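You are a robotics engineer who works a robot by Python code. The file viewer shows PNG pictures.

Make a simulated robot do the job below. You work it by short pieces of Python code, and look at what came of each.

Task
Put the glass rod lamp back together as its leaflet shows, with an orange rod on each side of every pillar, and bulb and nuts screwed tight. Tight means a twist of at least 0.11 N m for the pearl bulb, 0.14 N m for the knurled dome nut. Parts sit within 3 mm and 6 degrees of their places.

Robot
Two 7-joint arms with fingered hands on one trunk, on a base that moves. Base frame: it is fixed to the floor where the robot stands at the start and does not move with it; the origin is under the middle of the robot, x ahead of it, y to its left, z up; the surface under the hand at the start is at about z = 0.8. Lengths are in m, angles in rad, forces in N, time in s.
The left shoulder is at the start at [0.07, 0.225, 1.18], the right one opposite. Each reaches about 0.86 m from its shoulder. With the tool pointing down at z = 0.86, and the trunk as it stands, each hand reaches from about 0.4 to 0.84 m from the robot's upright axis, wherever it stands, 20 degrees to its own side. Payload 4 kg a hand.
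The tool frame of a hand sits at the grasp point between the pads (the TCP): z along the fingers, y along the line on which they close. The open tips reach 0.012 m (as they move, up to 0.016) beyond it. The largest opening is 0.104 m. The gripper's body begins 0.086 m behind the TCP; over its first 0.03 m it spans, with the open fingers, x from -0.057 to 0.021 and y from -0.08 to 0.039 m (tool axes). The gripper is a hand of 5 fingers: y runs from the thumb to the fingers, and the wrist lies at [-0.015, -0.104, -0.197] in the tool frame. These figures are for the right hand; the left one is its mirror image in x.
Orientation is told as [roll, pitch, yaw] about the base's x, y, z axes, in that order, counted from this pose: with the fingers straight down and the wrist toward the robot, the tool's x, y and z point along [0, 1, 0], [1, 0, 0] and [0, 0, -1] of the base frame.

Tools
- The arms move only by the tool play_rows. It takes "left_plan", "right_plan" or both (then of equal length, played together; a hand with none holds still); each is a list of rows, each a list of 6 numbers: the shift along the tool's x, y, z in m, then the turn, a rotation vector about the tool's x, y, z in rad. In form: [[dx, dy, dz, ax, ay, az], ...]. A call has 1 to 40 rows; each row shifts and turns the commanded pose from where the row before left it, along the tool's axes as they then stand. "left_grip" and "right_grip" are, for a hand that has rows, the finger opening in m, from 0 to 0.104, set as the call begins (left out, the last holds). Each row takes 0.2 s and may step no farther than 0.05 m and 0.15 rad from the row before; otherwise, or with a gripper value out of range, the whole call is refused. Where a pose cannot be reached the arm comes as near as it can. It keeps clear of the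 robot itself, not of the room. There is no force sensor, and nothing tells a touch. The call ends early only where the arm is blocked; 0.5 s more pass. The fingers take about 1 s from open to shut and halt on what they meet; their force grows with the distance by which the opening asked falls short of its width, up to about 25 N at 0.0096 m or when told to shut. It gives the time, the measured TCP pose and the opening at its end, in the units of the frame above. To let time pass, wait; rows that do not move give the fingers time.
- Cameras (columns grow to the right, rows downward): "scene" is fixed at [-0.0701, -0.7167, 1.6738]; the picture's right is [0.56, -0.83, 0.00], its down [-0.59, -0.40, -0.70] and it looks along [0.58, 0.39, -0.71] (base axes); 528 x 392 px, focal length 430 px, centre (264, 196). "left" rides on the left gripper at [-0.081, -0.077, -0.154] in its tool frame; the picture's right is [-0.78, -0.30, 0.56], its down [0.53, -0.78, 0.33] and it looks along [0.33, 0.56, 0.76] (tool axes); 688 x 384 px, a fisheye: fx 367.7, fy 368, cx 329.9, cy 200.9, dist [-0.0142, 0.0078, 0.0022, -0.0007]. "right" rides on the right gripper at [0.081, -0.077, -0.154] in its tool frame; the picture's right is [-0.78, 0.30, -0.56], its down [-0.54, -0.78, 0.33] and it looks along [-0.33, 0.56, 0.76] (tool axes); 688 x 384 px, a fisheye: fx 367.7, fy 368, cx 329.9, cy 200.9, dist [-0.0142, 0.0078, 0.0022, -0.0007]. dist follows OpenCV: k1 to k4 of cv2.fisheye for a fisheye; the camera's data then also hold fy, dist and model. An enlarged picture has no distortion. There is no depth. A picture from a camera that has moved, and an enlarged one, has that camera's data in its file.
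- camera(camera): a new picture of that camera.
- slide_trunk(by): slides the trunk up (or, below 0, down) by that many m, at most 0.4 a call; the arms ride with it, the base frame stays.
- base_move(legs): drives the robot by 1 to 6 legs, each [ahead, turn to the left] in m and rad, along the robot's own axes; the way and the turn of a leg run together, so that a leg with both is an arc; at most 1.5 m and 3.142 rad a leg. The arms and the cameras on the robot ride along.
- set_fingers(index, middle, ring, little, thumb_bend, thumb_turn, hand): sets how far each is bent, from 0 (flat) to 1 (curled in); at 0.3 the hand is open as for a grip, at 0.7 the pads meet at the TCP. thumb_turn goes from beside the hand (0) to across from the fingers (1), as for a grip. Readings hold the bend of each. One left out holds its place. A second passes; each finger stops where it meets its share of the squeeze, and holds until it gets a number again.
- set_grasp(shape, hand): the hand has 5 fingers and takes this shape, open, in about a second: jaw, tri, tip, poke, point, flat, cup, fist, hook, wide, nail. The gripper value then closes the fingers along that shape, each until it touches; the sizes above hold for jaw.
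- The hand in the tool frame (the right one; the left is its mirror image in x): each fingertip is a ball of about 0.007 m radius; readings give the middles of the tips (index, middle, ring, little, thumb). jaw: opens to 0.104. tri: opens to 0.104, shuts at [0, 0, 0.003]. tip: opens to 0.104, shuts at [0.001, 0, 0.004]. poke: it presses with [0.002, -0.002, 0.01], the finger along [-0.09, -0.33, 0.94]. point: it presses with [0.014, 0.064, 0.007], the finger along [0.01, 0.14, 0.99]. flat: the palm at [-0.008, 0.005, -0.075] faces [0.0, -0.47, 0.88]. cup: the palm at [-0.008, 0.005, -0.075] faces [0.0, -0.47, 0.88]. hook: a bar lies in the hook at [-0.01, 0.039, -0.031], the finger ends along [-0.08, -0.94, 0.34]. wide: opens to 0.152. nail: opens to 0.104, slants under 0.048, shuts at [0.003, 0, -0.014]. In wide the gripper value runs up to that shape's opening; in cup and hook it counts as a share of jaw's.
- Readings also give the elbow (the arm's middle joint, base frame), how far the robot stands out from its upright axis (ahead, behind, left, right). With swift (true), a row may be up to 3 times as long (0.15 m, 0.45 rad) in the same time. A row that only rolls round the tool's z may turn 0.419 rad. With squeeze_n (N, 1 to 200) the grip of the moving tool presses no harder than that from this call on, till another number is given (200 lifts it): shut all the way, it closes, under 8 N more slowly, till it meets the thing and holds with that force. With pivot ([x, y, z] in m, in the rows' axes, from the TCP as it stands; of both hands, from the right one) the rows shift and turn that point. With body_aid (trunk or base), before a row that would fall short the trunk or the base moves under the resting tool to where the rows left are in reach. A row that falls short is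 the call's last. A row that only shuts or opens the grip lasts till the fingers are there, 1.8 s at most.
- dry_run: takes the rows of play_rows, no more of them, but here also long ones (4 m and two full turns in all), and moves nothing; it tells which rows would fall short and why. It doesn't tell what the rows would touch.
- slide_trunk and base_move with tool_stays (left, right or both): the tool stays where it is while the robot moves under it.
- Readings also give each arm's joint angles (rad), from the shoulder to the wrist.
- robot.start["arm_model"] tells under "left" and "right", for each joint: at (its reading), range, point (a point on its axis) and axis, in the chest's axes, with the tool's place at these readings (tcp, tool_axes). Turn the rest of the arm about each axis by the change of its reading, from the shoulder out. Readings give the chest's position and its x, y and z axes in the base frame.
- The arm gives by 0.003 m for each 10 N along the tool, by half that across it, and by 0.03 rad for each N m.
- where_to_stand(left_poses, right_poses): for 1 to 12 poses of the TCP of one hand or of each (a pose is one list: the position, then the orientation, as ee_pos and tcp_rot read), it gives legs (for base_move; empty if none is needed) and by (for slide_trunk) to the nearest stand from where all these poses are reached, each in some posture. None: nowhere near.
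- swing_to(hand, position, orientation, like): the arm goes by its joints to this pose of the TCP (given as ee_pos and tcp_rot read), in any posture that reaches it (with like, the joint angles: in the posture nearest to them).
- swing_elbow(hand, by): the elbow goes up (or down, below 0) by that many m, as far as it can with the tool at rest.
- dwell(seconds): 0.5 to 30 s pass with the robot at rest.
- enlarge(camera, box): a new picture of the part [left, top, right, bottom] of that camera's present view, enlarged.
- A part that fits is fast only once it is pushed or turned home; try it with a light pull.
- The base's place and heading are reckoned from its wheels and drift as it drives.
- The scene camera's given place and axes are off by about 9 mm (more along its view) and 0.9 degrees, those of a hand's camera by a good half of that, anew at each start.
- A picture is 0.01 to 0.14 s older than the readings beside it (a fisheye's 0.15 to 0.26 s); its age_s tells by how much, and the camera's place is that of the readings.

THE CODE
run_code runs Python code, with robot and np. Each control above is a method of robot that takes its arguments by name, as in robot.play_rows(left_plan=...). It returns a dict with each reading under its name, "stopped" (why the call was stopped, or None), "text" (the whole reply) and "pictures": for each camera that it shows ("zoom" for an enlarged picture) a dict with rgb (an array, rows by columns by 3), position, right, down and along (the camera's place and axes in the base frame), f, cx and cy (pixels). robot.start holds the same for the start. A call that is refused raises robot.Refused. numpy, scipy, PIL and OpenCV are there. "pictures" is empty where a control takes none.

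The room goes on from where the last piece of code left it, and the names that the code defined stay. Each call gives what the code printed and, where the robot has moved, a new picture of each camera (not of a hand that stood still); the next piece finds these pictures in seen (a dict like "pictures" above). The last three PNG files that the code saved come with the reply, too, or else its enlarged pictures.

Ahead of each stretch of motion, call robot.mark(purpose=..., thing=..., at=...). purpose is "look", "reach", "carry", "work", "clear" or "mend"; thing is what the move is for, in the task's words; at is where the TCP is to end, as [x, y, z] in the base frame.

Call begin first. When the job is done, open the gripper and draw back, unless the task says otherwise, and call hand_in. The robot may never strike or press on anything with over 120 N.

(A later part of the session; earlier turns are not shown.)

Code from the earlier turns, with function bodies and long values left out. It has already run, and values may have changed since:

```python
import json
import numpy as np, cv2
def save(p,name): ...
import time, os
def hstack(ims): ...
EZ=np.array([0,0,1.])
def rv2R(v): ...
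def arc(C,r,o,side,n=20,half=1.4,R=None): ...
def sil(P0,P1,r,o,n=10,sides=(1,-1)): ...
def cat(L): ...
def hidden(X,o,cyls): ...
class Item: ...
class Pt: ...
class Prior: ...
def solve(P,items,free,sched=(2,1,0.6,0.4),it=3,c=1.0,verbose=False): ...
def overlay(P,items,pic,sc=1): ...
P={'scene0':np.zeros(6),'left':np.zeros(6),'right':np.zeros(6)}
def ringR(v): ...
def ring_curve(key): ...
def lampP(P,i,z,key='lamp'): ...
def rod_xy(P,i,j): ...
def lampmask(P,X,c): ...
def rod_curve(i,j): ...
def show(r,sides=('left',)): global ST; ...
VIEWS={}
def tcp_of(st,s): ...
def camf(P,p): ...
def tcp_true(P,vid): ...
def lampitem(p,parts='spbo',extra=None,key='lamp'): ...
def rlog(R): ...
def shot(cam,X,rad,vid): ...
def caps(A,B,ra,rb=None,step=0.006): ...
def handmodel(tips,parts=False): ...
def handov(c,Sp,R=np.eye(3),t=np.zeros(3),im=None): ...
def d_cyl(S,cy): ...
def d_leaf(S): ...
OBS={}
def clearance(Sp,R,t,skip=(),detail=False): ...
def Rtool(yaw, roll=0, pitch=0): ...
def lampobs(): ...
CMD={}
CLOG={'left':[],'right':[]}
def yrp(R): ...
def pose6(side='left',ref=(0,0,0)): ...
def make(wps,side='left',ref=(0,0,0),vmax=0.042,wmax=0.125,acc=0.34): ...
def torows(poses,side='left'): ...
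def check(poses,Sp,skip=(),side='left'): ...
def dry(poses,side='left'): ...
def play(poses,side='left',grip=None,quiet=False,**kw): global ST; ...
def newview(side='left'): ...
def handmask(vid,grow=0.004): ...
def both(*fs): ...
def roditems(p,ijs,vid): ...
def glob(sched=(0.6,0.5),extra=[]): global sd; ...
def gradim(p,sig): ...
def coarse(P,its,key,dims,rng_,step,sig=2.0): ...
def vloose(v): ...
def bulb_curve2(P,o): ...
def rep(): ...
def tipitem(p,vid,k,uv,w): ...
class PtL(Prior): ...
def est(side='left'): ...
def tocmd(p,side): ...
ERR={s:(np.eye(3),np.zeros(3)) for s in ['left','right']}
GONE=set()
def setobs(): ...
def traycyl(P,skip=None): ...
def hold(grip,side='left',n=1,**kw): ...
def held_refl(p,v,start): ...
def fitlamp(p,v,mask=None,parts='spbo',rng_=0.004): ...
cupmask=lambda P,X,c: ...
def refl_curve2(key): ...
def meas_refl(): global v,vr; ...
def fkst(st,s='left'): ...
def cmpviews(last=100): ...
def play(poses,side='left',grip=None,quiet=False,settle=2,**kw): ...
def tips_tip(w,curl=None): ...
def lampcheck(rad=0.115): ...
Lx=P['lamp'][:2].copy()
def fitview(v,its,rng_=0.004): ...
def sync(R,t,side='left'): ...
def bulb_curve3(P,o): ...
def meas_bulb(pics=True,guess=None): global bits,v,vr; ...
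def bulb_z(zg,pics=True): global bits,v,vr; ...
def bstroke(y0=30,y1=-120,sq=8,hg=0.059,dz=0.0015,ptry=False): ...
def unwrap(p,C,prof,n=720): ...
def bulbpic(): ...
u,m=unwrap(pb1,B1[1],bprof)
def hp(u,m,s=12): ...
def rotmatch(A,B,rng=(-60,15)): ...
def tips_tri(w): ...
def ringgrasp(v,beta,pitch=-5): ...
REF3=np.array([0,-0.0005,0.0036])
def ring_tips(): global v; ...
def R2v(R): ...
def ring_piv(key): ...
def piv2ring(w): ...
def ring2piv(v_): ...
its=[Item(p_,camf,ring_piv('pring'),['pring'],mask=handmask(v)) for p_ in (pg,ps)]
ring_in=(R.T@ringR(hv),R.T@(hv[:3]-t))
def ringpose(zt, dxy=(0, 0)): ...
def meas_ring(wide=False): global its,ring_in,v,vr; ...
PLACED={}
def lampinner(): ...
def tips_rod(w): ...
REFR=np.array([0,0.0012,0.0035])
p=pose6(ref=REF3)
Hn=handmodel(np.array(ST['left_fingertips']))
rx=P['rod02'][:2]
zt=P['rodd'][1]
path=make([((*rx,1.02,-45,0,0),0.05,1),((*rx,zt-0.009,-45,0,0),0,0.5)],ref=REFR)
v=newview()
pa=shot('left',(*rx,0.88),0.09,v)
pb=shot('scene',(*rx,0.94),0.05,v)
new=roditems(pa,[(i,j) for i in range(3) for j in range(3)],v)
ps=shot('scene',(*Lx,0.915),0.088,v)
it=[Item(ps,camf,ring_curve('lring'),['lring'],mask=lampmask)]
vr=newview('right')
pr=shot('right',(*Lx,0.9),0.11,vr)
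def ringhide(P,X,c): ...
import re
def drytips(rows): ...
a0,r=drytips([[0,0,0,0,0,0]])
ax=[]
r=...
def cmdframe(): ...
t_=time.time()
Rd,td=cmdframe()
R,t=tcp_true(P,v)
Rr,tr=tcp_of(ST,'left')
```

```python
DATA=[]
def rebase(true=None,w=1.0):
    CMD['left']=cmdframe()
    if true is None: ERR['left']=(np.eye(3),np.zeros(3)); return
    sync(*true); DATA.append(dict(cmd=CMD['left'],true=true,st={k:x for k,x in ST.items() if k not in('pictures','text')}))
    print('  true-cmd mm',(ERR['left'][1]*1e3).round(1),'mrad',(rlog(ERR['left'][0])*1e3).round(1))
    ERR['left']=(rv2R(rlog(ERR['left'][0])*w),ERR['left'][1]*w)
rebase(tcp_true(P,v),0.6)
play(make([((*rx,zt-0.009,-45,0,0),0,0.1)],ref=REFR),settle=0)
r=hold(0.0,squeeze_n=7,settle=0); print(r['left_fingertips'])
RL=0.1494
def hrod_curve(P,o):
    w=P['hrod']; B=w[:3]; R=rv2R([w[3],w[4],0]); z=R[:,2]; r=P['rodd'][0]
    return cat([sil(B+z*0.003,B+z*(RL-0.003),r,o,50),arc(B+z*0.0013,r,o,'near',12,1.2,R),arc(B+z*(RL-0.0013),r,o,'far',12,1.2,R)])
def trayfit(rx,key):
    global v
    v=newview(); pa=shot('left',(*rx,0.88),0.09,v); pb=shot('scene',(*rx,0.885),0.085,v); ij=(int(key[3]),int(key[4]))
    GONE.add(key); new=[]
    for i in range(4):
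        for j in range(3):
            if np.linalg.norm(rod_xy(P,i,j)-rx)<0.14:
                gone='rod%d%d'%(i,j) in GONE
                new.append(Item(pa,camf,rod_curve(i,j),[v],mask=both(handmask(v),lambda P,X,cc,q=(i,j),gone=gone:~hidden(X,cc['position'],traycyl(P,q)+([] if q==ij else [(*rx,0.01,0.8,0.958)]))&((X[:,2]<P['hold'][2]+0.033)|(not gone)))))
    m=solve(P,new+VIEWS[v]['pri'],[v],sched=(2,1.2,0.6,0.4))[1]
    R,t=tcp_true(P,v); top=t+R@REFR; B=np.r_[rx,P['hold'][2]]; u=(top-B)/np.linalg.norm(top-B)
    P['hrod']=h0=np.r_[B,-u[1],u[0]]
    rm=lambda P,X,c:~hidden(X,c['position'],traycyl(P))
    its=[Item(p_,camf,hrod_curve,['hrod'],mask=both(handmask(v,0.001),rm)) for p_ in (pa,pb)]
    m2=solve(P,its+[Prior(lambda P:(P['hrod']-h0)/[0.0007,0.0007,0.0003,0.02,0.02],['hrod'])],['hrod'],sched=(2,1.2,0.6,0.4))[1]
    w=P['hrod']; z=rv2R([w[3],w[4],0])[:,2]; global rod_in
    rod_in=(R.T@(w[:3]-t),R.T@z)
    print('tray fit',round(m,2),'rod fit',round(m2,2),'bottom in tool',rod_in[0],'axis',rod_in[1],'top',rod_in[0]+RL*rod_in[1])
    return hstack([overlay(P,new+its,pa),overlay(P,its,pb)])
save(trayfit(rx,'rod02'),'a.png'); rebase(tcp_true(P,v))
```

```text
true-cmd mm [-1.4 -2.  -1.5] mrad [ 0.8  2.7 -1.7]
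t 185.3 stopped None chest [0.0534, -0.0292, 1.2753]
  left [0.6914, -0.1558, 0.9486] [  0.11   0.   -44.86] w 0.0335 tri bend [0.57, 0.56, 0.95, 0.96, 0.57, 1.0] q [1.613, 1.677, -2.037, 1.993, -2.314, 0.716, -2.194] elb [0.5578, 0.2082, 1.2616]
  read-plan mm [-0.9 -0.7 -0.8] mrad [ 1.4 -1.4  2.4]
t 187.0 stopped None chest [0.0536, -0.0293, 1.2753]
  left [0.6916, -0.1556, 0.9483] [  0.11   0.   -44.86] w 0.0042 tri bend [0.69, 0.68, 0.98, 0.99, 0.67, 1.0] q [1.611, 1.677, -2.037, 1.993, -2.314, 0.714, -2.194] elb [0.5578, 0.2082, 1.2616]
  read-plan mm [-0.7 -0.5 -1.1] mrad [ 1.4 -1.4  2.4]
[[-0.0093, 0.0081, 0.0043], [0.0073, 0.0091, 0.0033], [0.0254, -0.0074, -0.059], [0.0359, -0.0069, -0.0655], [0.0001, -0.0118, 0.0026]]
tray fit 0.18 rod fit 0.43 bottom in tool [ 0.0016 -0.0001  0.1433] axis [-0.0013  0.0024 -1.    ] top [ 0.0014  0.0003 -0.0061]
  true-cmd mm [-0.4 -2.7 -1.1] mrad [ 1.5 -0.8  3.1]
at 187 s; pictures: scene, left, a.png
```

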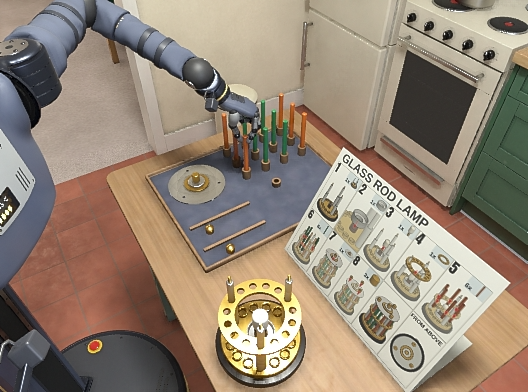

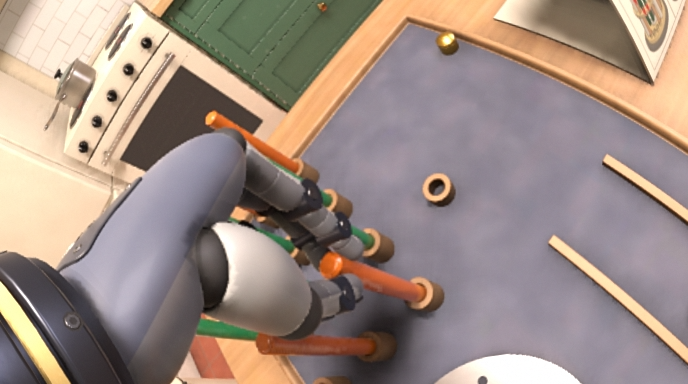

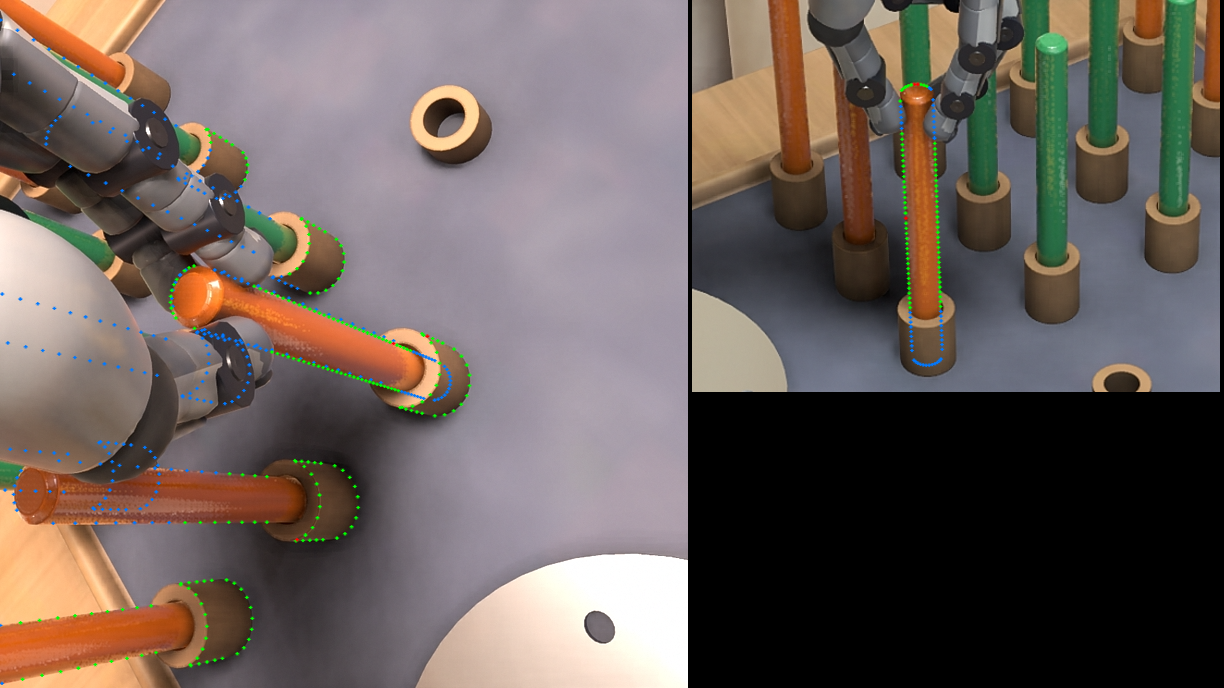

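```python
def holeP(k,z=None):
    w=P['lring']; a=np.radians(24*k-48); h=w[:3]+ringR(w)@[P['ringd'][3]*np.cos(a),P['ringd'][3]*np.sin(a),0]
    if z is not None: h[2]=z
    return h
def rodpose(yaw):
    # orientation with this yaw that makes the held rod upright
    R=Rtool(yaw); a=R@rod_in[1]; w=np.cross(a,EZ); return yrp(rv2R(w)@R)
def rod_spheres(): return caps(rod_in[0]+rod_in[1]*0.007,rod_in[0]+rod_in[1]*0.135,0.007,step=0.004)
def plan_carry(k,yaw,eexp=(0,0,0),hz=0.0085):
    setobs(); lampinner(); OBS['ringL']=[(*P['lamp'][:2],0.081,0.83,0.905)]
    p=pose6(ref=rod_in[0]); o=rodpose(yaw); h=holeP(k); z0=P['hold'][2]; off=ERR['left'][1]-eexp
    Hn=handmodel(np.array(ST['left_fingertips'])); Hr=np.vstack([Hn,rod_spheres()]); best=None
    d=h[:2]-p[:2]; D=np.linalg.norm(d); d=d/D
    for h1,zl in [(h1,zl) for h1 in (0.875,0.92,0.99) for zl in (0.965,1.005,1.025)]:
        zl2=max(zl,0.995 if h1>0.98 else 0)
        W=[((p[0],p[1],z0+0.034,*p[3:]),0.002,0.45),((p[0],p[1],h1,*p[3:]),0.03 if h1<0.98 else 0.035,0.9)]
        if h1<0.98: W.append(((*(h[:2]-d*0.17),zl2,*(0.25*p[3:]+0.75*o)),0.08,1))
        W+=[(np.r_[h[:2]+off[:2],zl2,o],0.03,1),(np.r_[h+[0,0,hz]+off,o],0,0.55)]
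        path=make(W,ref=rod_in[0]); 
        pr=est(); cl=[]
        for q in path:
            for s in (0.5,1):
                R=pr[0]@rv2R(rlog(pr[0].T@q[0])*s); t=pr[1]+(q[1]-pr[1])*s; b=t+R@rod_in[0]
                if np.linalg.norm(b[:2]-p[:2])<0.008: continue
                near=np.linalg.norm(b[:2]-h[:2]-off[:2])<0.006
                c=clearance(Hr,R,t,skip=('floor',)); cl.append((c[0]+(0.008 if near else 0),c[1]))
            pr=q
        c=min(cl)
        if c[0]>0.013: best=(path,h1,zl,c); break
        if best is None or c[0]>best[3][0]: best=(path,h1,zl,c)
    print('carry',len(best[0]),'rows, lift',best[1],'cross',best[2],'clearance',round(best[3][0]*1000,1),best[3][1]); return best[0]
path=plan_carry(14,-60); dry(path)
robot.mark(purpose='carry',thing='orange rod',at=holeP(14,0.973).tolist())
r=play(path)
def placed_cyl(P): return [(*holeP(k)[:2],0.0075,0.83,0.979) for k in PLACED]
def lampview(p,vid,rodcyl):
    hm=handmask(v); ex=lambda P,X,c:hm(P,X,c)&~hidden(X,c['position'],placed_cyl(P)+rodcyl)
    return [lampitem(p,'spo',extra=both(ex,ringhide)),Item(p,camf,ring_curve('lring'),[vid,'lring'],mask=both(lampmask,ex))]
def meas_rod(k,name='a.png',wide=True):
    global v,vr,rod_in,its
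    v=newview(); vr=newview('right'); R,t=est(); Lx=P['lamp'][:2]; h=holeP(k)
    R,t=tcp_true(P,v); B=t+R@rod_in[0]; z=R@rod_in[1]; rc=[(*B[:2],0.010,B[2],B[2]+0.152)]
    pl=shot('left',(*Lx,0.925),0.10,v); pr=shot('right',(*Lx,0.93),0.10,vr)
    zc=max(B[2],0.91); mid=np.r_[B[:2],(zc+B[2]+RL)/2]; rad=(B[2]+RL-zc)*0.33+0.018
    ph=shot('left',mid+[0,0,0.01],rad,v); ps=shot('scene',mid,rad,v); pr2=shot('right',mid,rad*1.15,vr)
    il=lampview(pl,v,rc); ir=lampview(pr,vr,rc)
    m1=solve(P,il+VIEWS[v]['pri'],[v],sched=(2,1.2,0.6))[1]; m1=solve(P,il+vloose(v),[v],sched=(0.6,0.4))[1]
    coarse(P,ir,vr,[0,1],0.004,0.0004); m2=solve(P,ir+vloose(vr),[vr],sched=(1.2,0.6,0.4))[1]
    R,t=tcp_true(P,v); B=t+R@rod_in[0]; z=R@rod_in[1]; top=B+RL*z
    P['trod']=t0=np.r_[top,-z[1],z[0]]
    def cur_(P,o):
        w=P['trod']; zz=rv2R([w[3],w[4],0])[:,2]; return hrod_curve({'hrod':np.r_[w[:3]-RL*zz,w[3:]],'rodd':P['rodd']},o)
    hm=handmask(v,0.0005); ex=lambda P,X,c:hm(P,X,c)&lampmask(P,X,c)&~hidden(X,c['position'],placed_cyl(P))&ringhide(P,X,c)
    its=[Item(p_,camf,cur_,['trod'],mask=ex) for p_ in (ph,ps,pr2)]
    if wide: coarse(P,its,'trod',[3,4],0.05,0.003)
    m3=solve(P,its+[Prior(lambda P:(P['trod']-t0)/[0.002,0.002,0.002,0.05,0.05],['trod'])],['trod'],sched=(1.5,1,0.6,0.4))[1]
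    w=P['trod']; z=rv2R([w[3],w[4],0])[:,2]; B=w[:3]-RL*z; rod_in=(R.T@(B-t),R.T@z)
    at=lambda zz:B+z*(zz-B[2])/z[2]
    out=dict(B=B,z=z,hole=(at(max(B[2],h[2]))-h)[:2],sock=(at(0.8365)-lampP(P,k,0))[:2],fit=max(m1,m2,m3),top=rod_in[0]+RL*rod_in[1],n=[int(I.ok.sum()) for I in its])
    print('fits %.2f %.2f %.2f'%(m1,m2,m3),out['n'],'| bottom over ring %.1f over plate %.1f'%((B[2]-h[2])*1e3,(B[2]-P['lz'][5])*1e3),'| hole off',(out['hole']*1e3).round(1),'socket off',(out['sock']*1e3).round(1),'tilt',np.degrees(z[:2]).round(2),'| top in tool',(out['top']*1e3).round(1))
    out['im']=hstack([overlay(P,its,p_) for p_ in (ph,ps,pr2)]); out['im2']=hstack([overlay(P,il,pl),overlay(P,ir,pr)])
    if name: save(out['im'],name)
    return out
M=meas_rod(14); save(M['im2'],'b.png'); rebase(tcp_true(P,v))
```

```text
carry 23 rows, lift 0.875 cross 1.025 clearance 22.5 pil0
every row is in reach
left fingertips at the last pose, as now bent (base frame): [[0.329, -0.536, 1.065], [0.344, -0.528, 1.065], [0.351, -0.506, 1.128], [0.36, -0.5, 1.134], [0.327, -0.514, 1.066]]
t 192.7 stopped None chest [0.0517, -0.0298, 1.279]
  left [0.3307, -0.526, 1.0708] [ -0.17  -0.34 -60.16] w 0.0058 tri bend [0.7, 0.69, 1.0, 1.0, 0.66, 1.0] q [1.74, 0.291, -1.81, 1.71, -2.1, 1.283, -1.597] elb [0.5084, -0.21, 1.3281]
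  read-plan mm [-1.4  0.8  2.7] mrad [-4.  -0.3 -2.8]
fits 0.22 0.21 0.34 [107, 106, 87] | bottom over ring 10.4 over plate 98.2 | hole off [-6.2 -0.7] socket off [-10.4  -0.4] tilt [ 2.07 -0.03] | top in tool [ 1.1  0.5 -7.1]
  true-cmd mm [-1.2 -0.2  1. ] mrad [-0.9  2.1 -0.3]
at 193 s; pictures: scene, left, a.png, b.png
```

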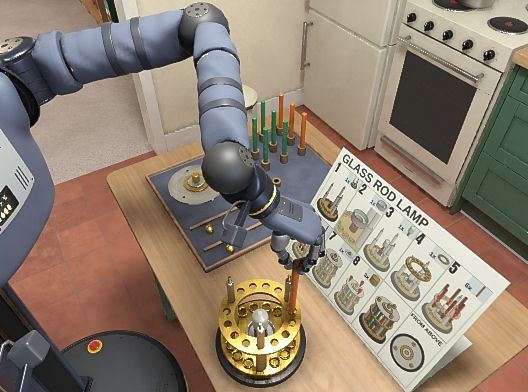

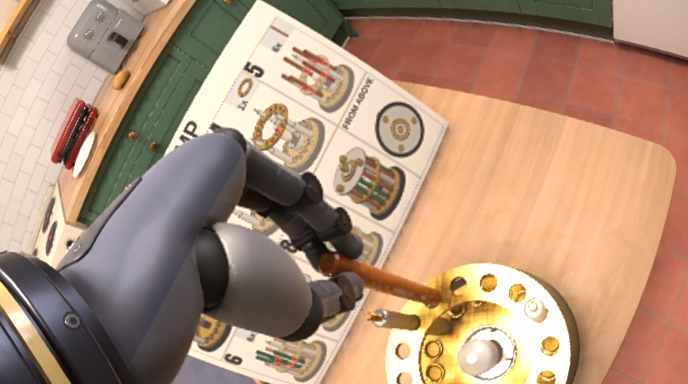

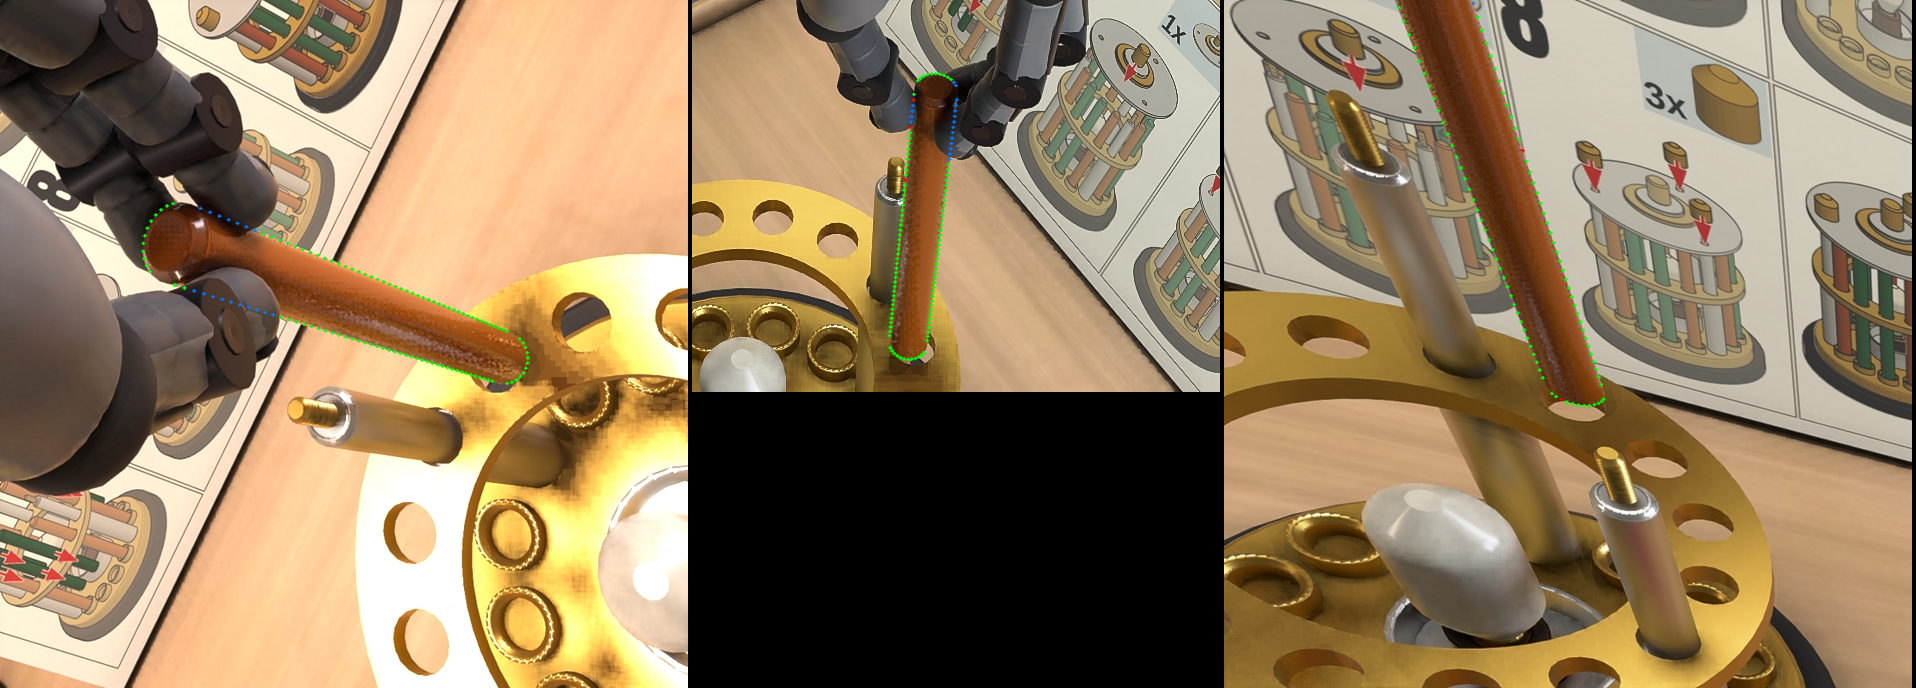

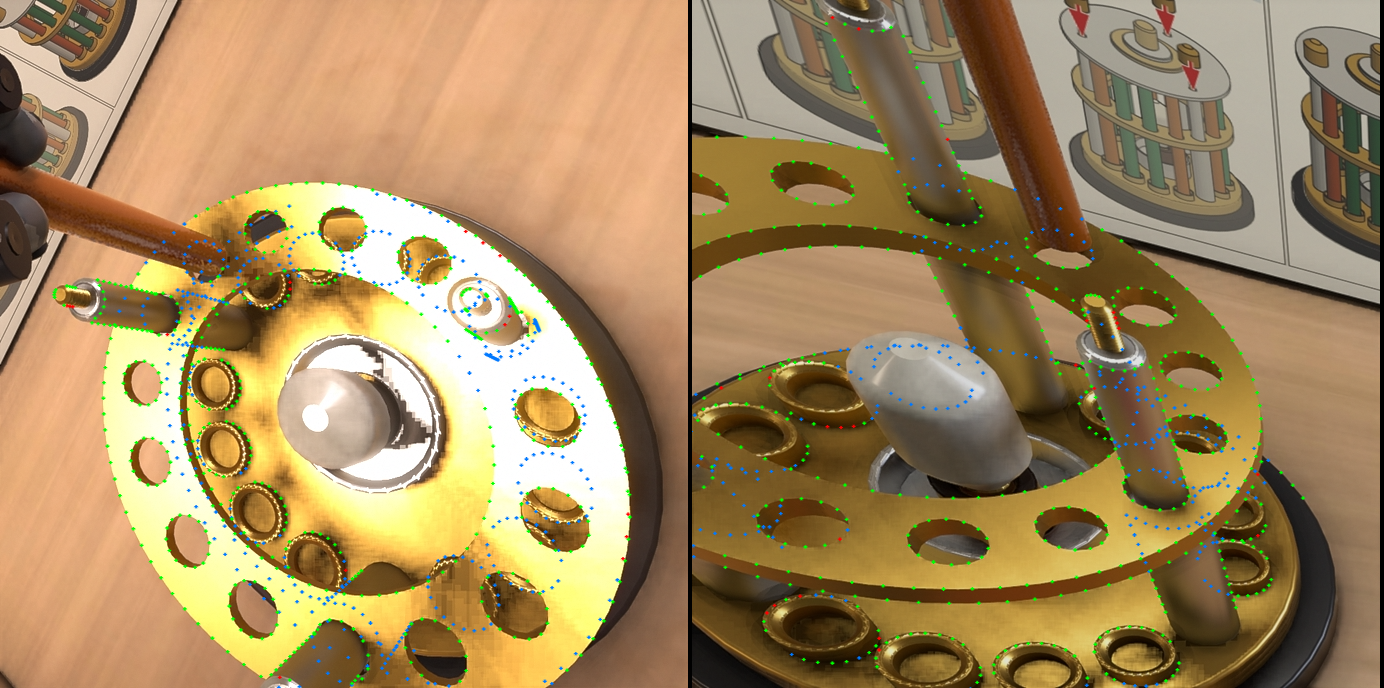

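```python
def rod_to(k,zb,yaw,via=None,sp=0.12,gain=1.0,xy=None,settle=2):
    o=rodpose(yaw); h=holeP(k)[:2] if xy is None else xy; p=pose6(ref=rod_in[0]); h=p[:2]+gain*(h-p[:2])
    W=[] if via is None else [(np.r_[h,via,o],0.001,sp)]
    return play(make(W+[(np.r_[h,zb,o],0,sp)],ref=rod_in[0]),settle=settle,quiet=True)
rod_to(14,holeP(14)[2]+0.003,-60); M=meas_rod(14,wide=False); rebase(tcp_true(P,v))
```

```text
fits 0.21 0.21 0.45 [107, 104, 90] | bottom over ring 3.1 over plate 91.0 | hole off [0.4 1.8] socket off [-0.5  3.1] tilt [ 0.01 -0.76] | top in tool [ 1.2  0.7 -7.3]
  true-cmd mm [-0.7 -0.5  0.7] mrad [ 2.5 -1.8  3.5]
at 194 s; pictures: scene, left, a.png
```

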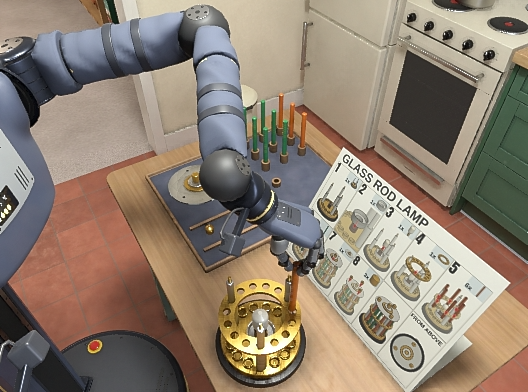

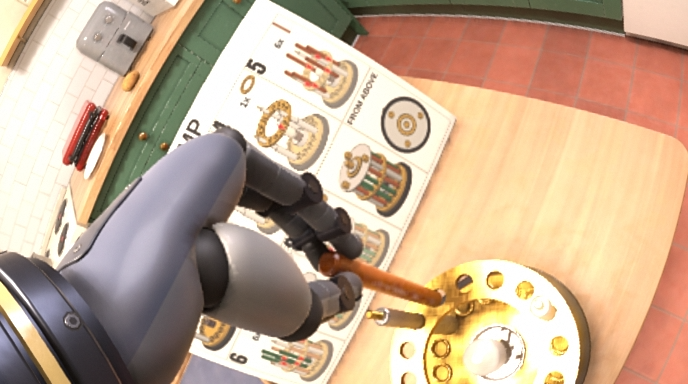

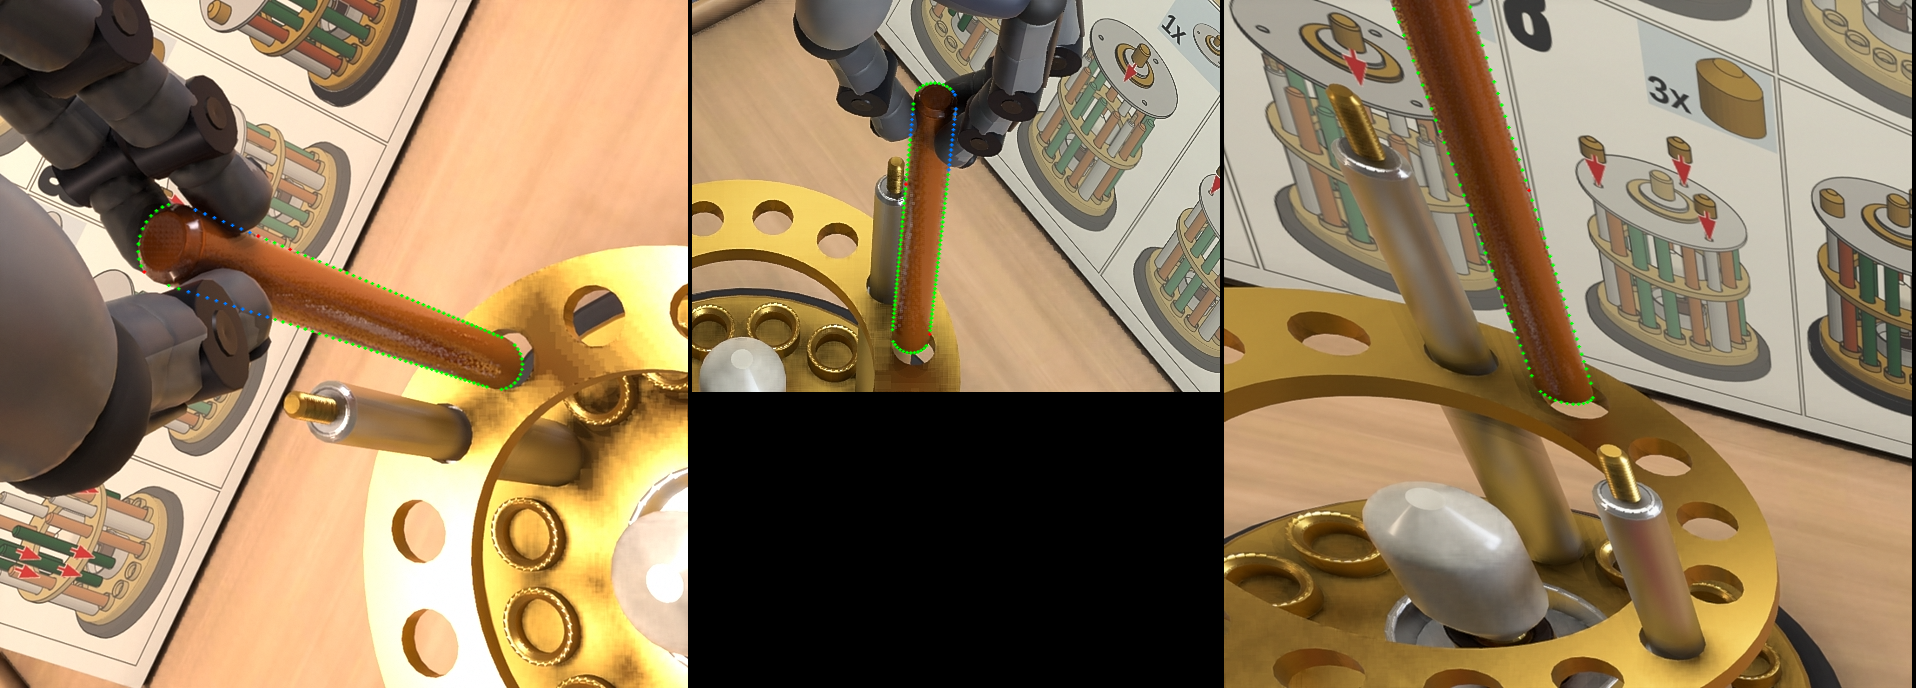

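```python
rod_to(14,holeP(14)[2]-0.012,-60,via=holeP(14)[2]+0.002,sp=0.1); M=meas_rod(14,wide=False); rebase(tcp_true(P,v)); show(ST)
```

```text
fits 0.19 0.22 0.37 [87, 85, 78] | bottom over ring -13.0 over plate 74.9 | hole off [0.9 0.9] socket off [-0.6  1.1] tilt [ 0.44 -0.01] | top in tool [ 1.4  0.9 -6.8]
  true-cmd mm [0.9 0.7 0.3] mrad [ 3.5 -0.   5.7]
t 195.3 stopped None chest [0.0518, -0.0298, 1.279]
  left [0.334, -0.5231, 1.0467] [  1.49  -1.83 -59.93] w 0.006 tri bend [0.7, 0.69, 1.0, 1.0, 0.66, 1.0] q [1.712, 0.278, -1.852, 1.721, -2.173, 1.286, -1.55] elb [0.5037, -0.2142, 1.3192]
at 195 s; pictures: scene, left, a.png
```

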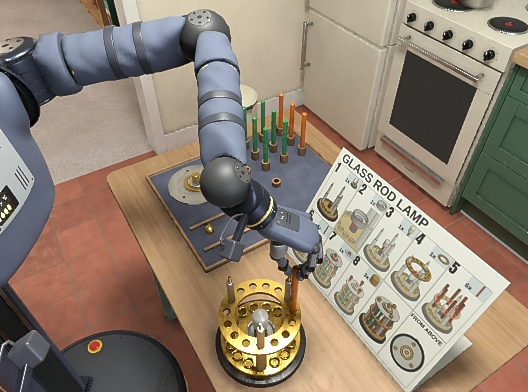

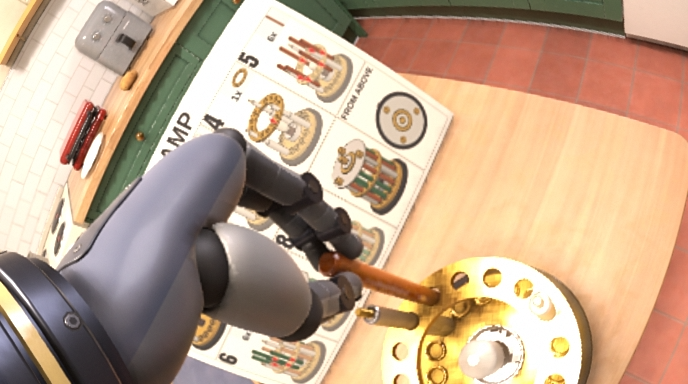

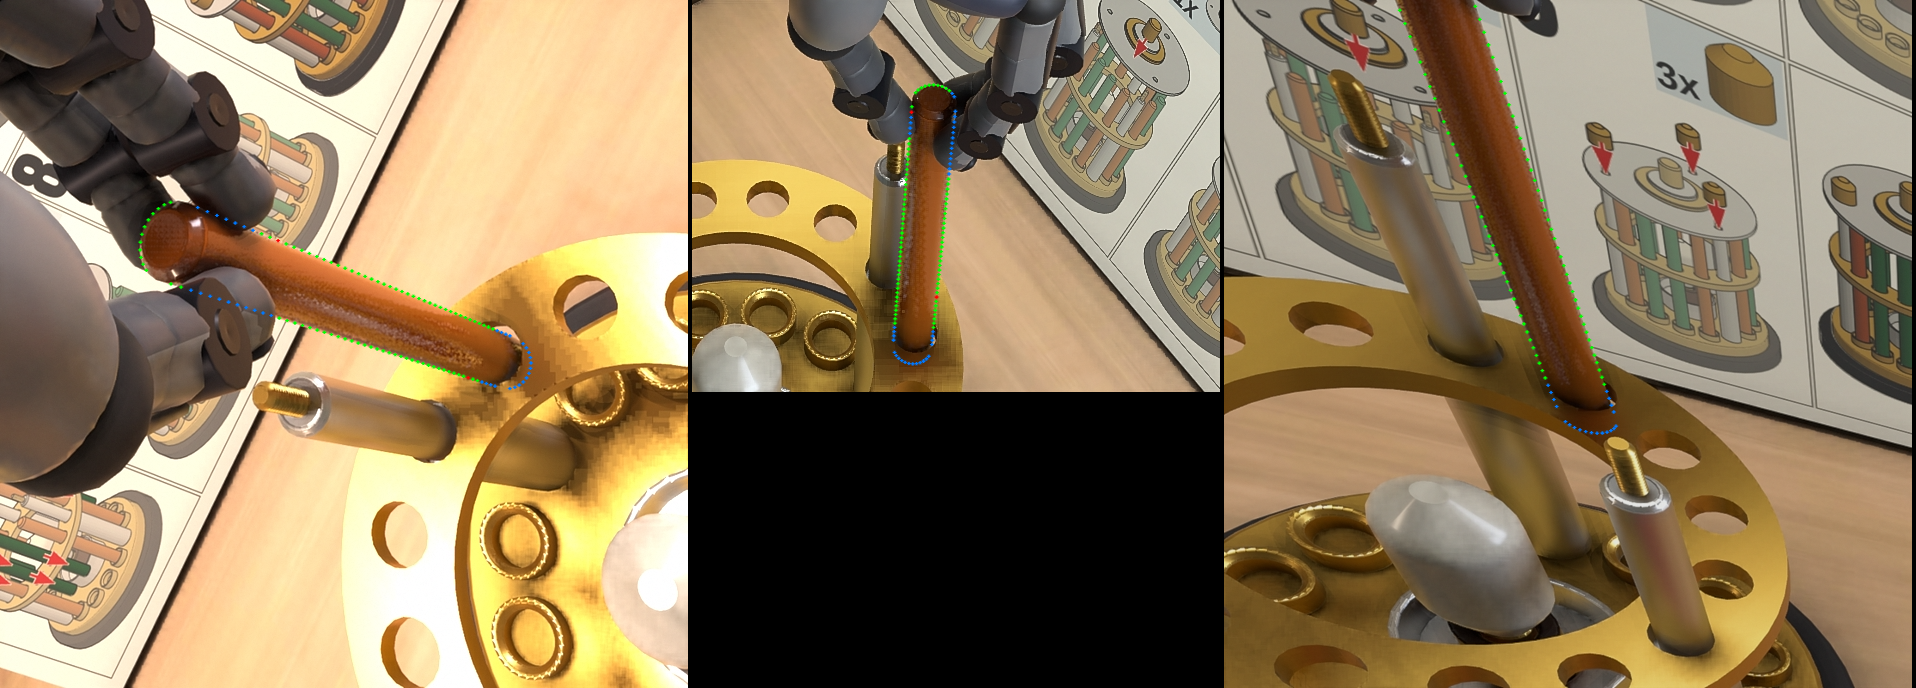

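```python
def seatxy(k): return 0.5*(holeP(k)[:2]+lampP(P,k,0)[:2])
rod_to(14,P['lz'][5]+0.0005,-60,via=0.845,sp=0.3,xy=seatxy(14)); M=meas_rod(14,wide=False); rebase(tcp_true(P,v)); show(ST)
pz=shot('right',lampP(P,14,0.84),0.03,vr); save(hstack([M['im2'],pz['rgb'][:,100:600]]),'b.png')
```

```text
fits 0.22 0.20 0.47 [42, 32, 60] | bottom over ring -86.9 over plate 1.0 | hole off [-0.1  0.5] socket off [-0.9  0.9] tilt [-0.01 -0.2 ] | top in tool [ 1.3  1.2 -6.7]
  true-cmd mm [0.5 1.3 0.7] mrad [-2.4  2.2  0.7]
t 197.2 stopped None chest [0.0517, -0.0298, 1.279]
  left [0.3306, -0.5242, 0.9733] [  1.38  -2.23 -60.45] w 0.0062 tri bend [0.7, 0.69, 1.0, 1.0, 0.66, 1.0] q [1.585, 0.243, -1.934, 1.67, -2.327, 1.218, -1.47] elb [0.4994, -0.2232, 1.279]
at 197 s; pictures: scene, left, a.png, b.png
```

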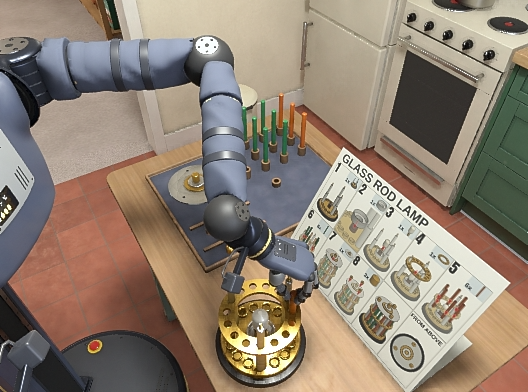

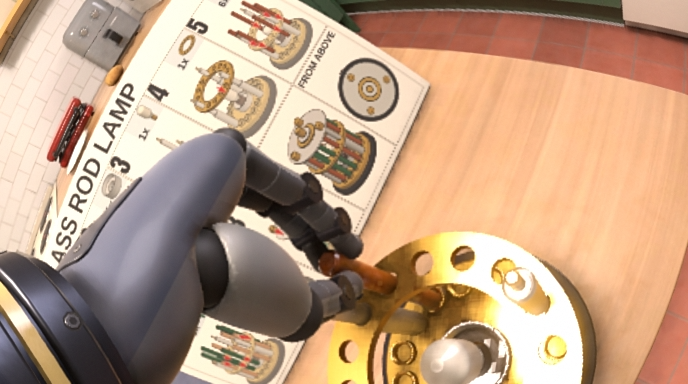

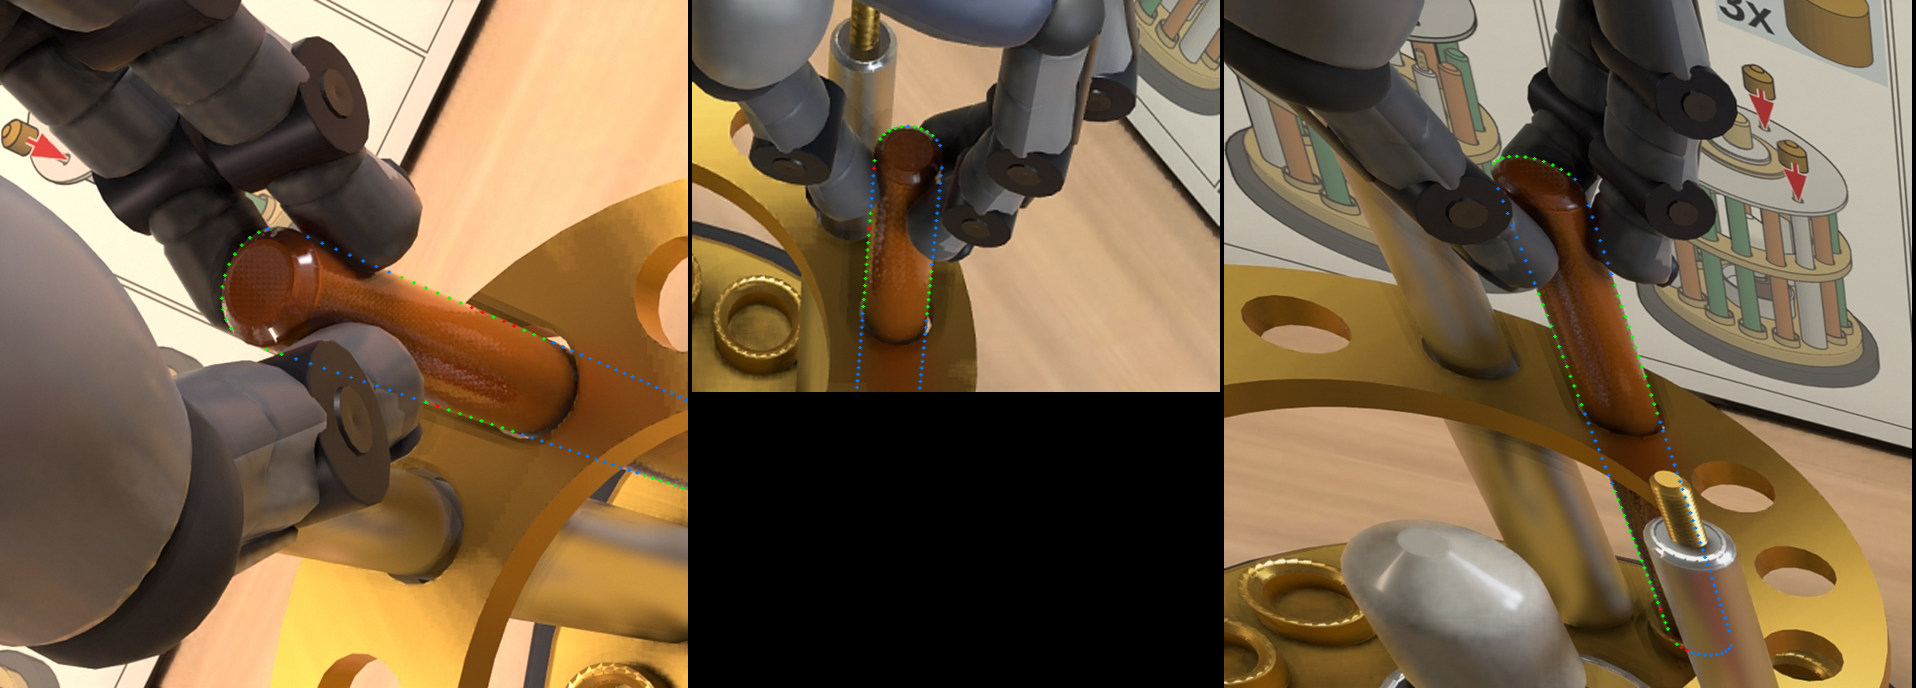

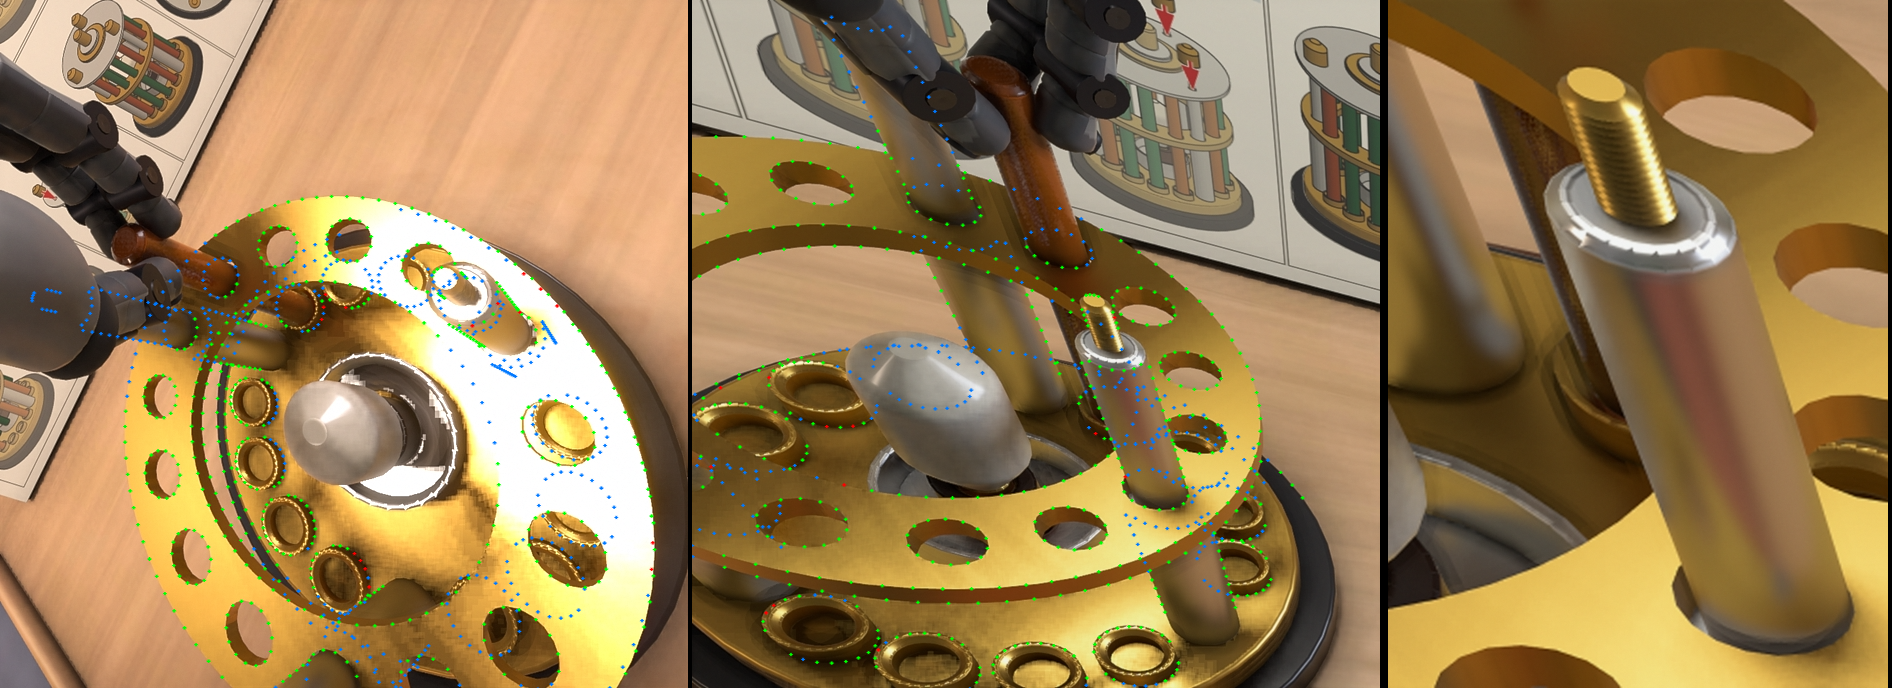

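```python
EXP={'tray':np.array([-0.0007,-0.0016,-0.0009]),'lamp':np.array([-0.0006,0,0.0006])}
COL=lambda key:'orange rod' if key[3] in '03' else 'green rod'
def release(k,col,w=0.030):
    p=pose6(); robot.mark(purpose='clear',thing=col,at=[float(p[0]),float(p[1]),1.025])
    hold(w,settle=0,quiet=True); PLACED[k]=col; setobs(); lampinner()
def fetch(key,yaw,w=0.032):
    rx=P[key][:2].copy(); zt=P['rodd'][1]; p=pose6(ref=REFR); off=ERR['left'][1]-EXP['tray']
    W=[((p[0],p[1],1.0,*p[3:]),0.004,0.6),((p[0],p[1],1.04,*p[3:]),0.035,1),((*(rx+off[:2]),1.005,yaw,0,0),0.04,1),((*(np.r_[rx,zt-0.0095]+off),yaw,0,0),0,0.5)]
    path=make(W,ref=REFR); c=check(path,handmodel(tips_rod(w)))
    d=robot.dry_run(left_plan=torows(path))['text']; assert c>0.002 and d.startswith('every row'),d
    robot.mark(purpose='reach',thing=COL(key),at=path[-1][1].tolist())
    play(path,grip=w,quiet=True); assert not ST.get('stopped')
    global v
    v=newview(); pa=shot('left',(*rx,0.88),0.09,v); new=[]
    for i in range(4):
        for j in range(3):
            if np.linalg.norm(rod_xy(P,i,j)-rx)<0.14:
                gone='rod%d%d'%(i,j) in GONE
                new.append(Item(pa,camf,rod_curve(i,j),[v],mask=both(handmask(v),lambda P,X,cc,q=(i,j),gone=gone:~hidden(X,cc['position'],traycyl(P,q))&((X[:,2]<P['hold'][2]+0.033)|(not gone)))))
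    m=solve(P,new+VIEWS[v]['pri'],[v],sched=(2,1.2,0.6,0.4))[1]; R,t=tcp_true(P,v); e=np.r_[rx,zt-0.0095]-(t+R@REFR)
    print('at',key,'fit',round(m,2),'error in tool mm',(R.T@e*1e3).round(1),'q',ST['left_joint angles']); rebase((R,t),0.7); EXP['tray']=0.5*EXP['tray']+0.4*ERR['left'][1]/0.7
    assert m<0.6 and np.linalg.norm(e)<0.008
    if np.linalg.norm(e[:2])>0.0027 or abs(e[2])>0.0025:
        play(make([((*rx,zt-0.0095,yaw,0,0),0,0.1)],ref=REFR),settle=0,quiet=True)
    hold(0.0,squeeze_n=9,settle=0,quiet=True); print('width',ST['left_gripper_width'])
    im=trayfit(rx,key); rebase(tcp_true(P,v)); top=rod_in[0]+RL*rod_in[1]
    assert abs(top[0])<0.004 and abs(top[1])<0.004 and -0.011<top[2]<-0.001
    return im
release(14,'orange rod')
save(fetch('rod01',-20),'a.png')
```

```text
rows 21 min clearance mm 8.1 L14 row 0
at rod01 fit 0.13 error in tool mm [-1.1  0.5  0.8] q [1.744, 1.77, -2.149, 2.032, -2.463, 0.955, -1.822]
  true-cmd mm [-1.  -0.3 -0.2] mrad [-2.4  0.6 -3.6]
width 0.0028
tray fit 0.16 rod fit 0.26 bottom in tool [-0.0007  0.0005  0.144 ] axis [ 0.0052  0.0022 -1.    ] top [ 0.0001  0.0008 -0.0054]
  true-cmd mm [-0.6 -0.8 -0.4] mrad [-2.6  0.6 -3.5]
at 206 s; pictures: scene, left, a.png
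```

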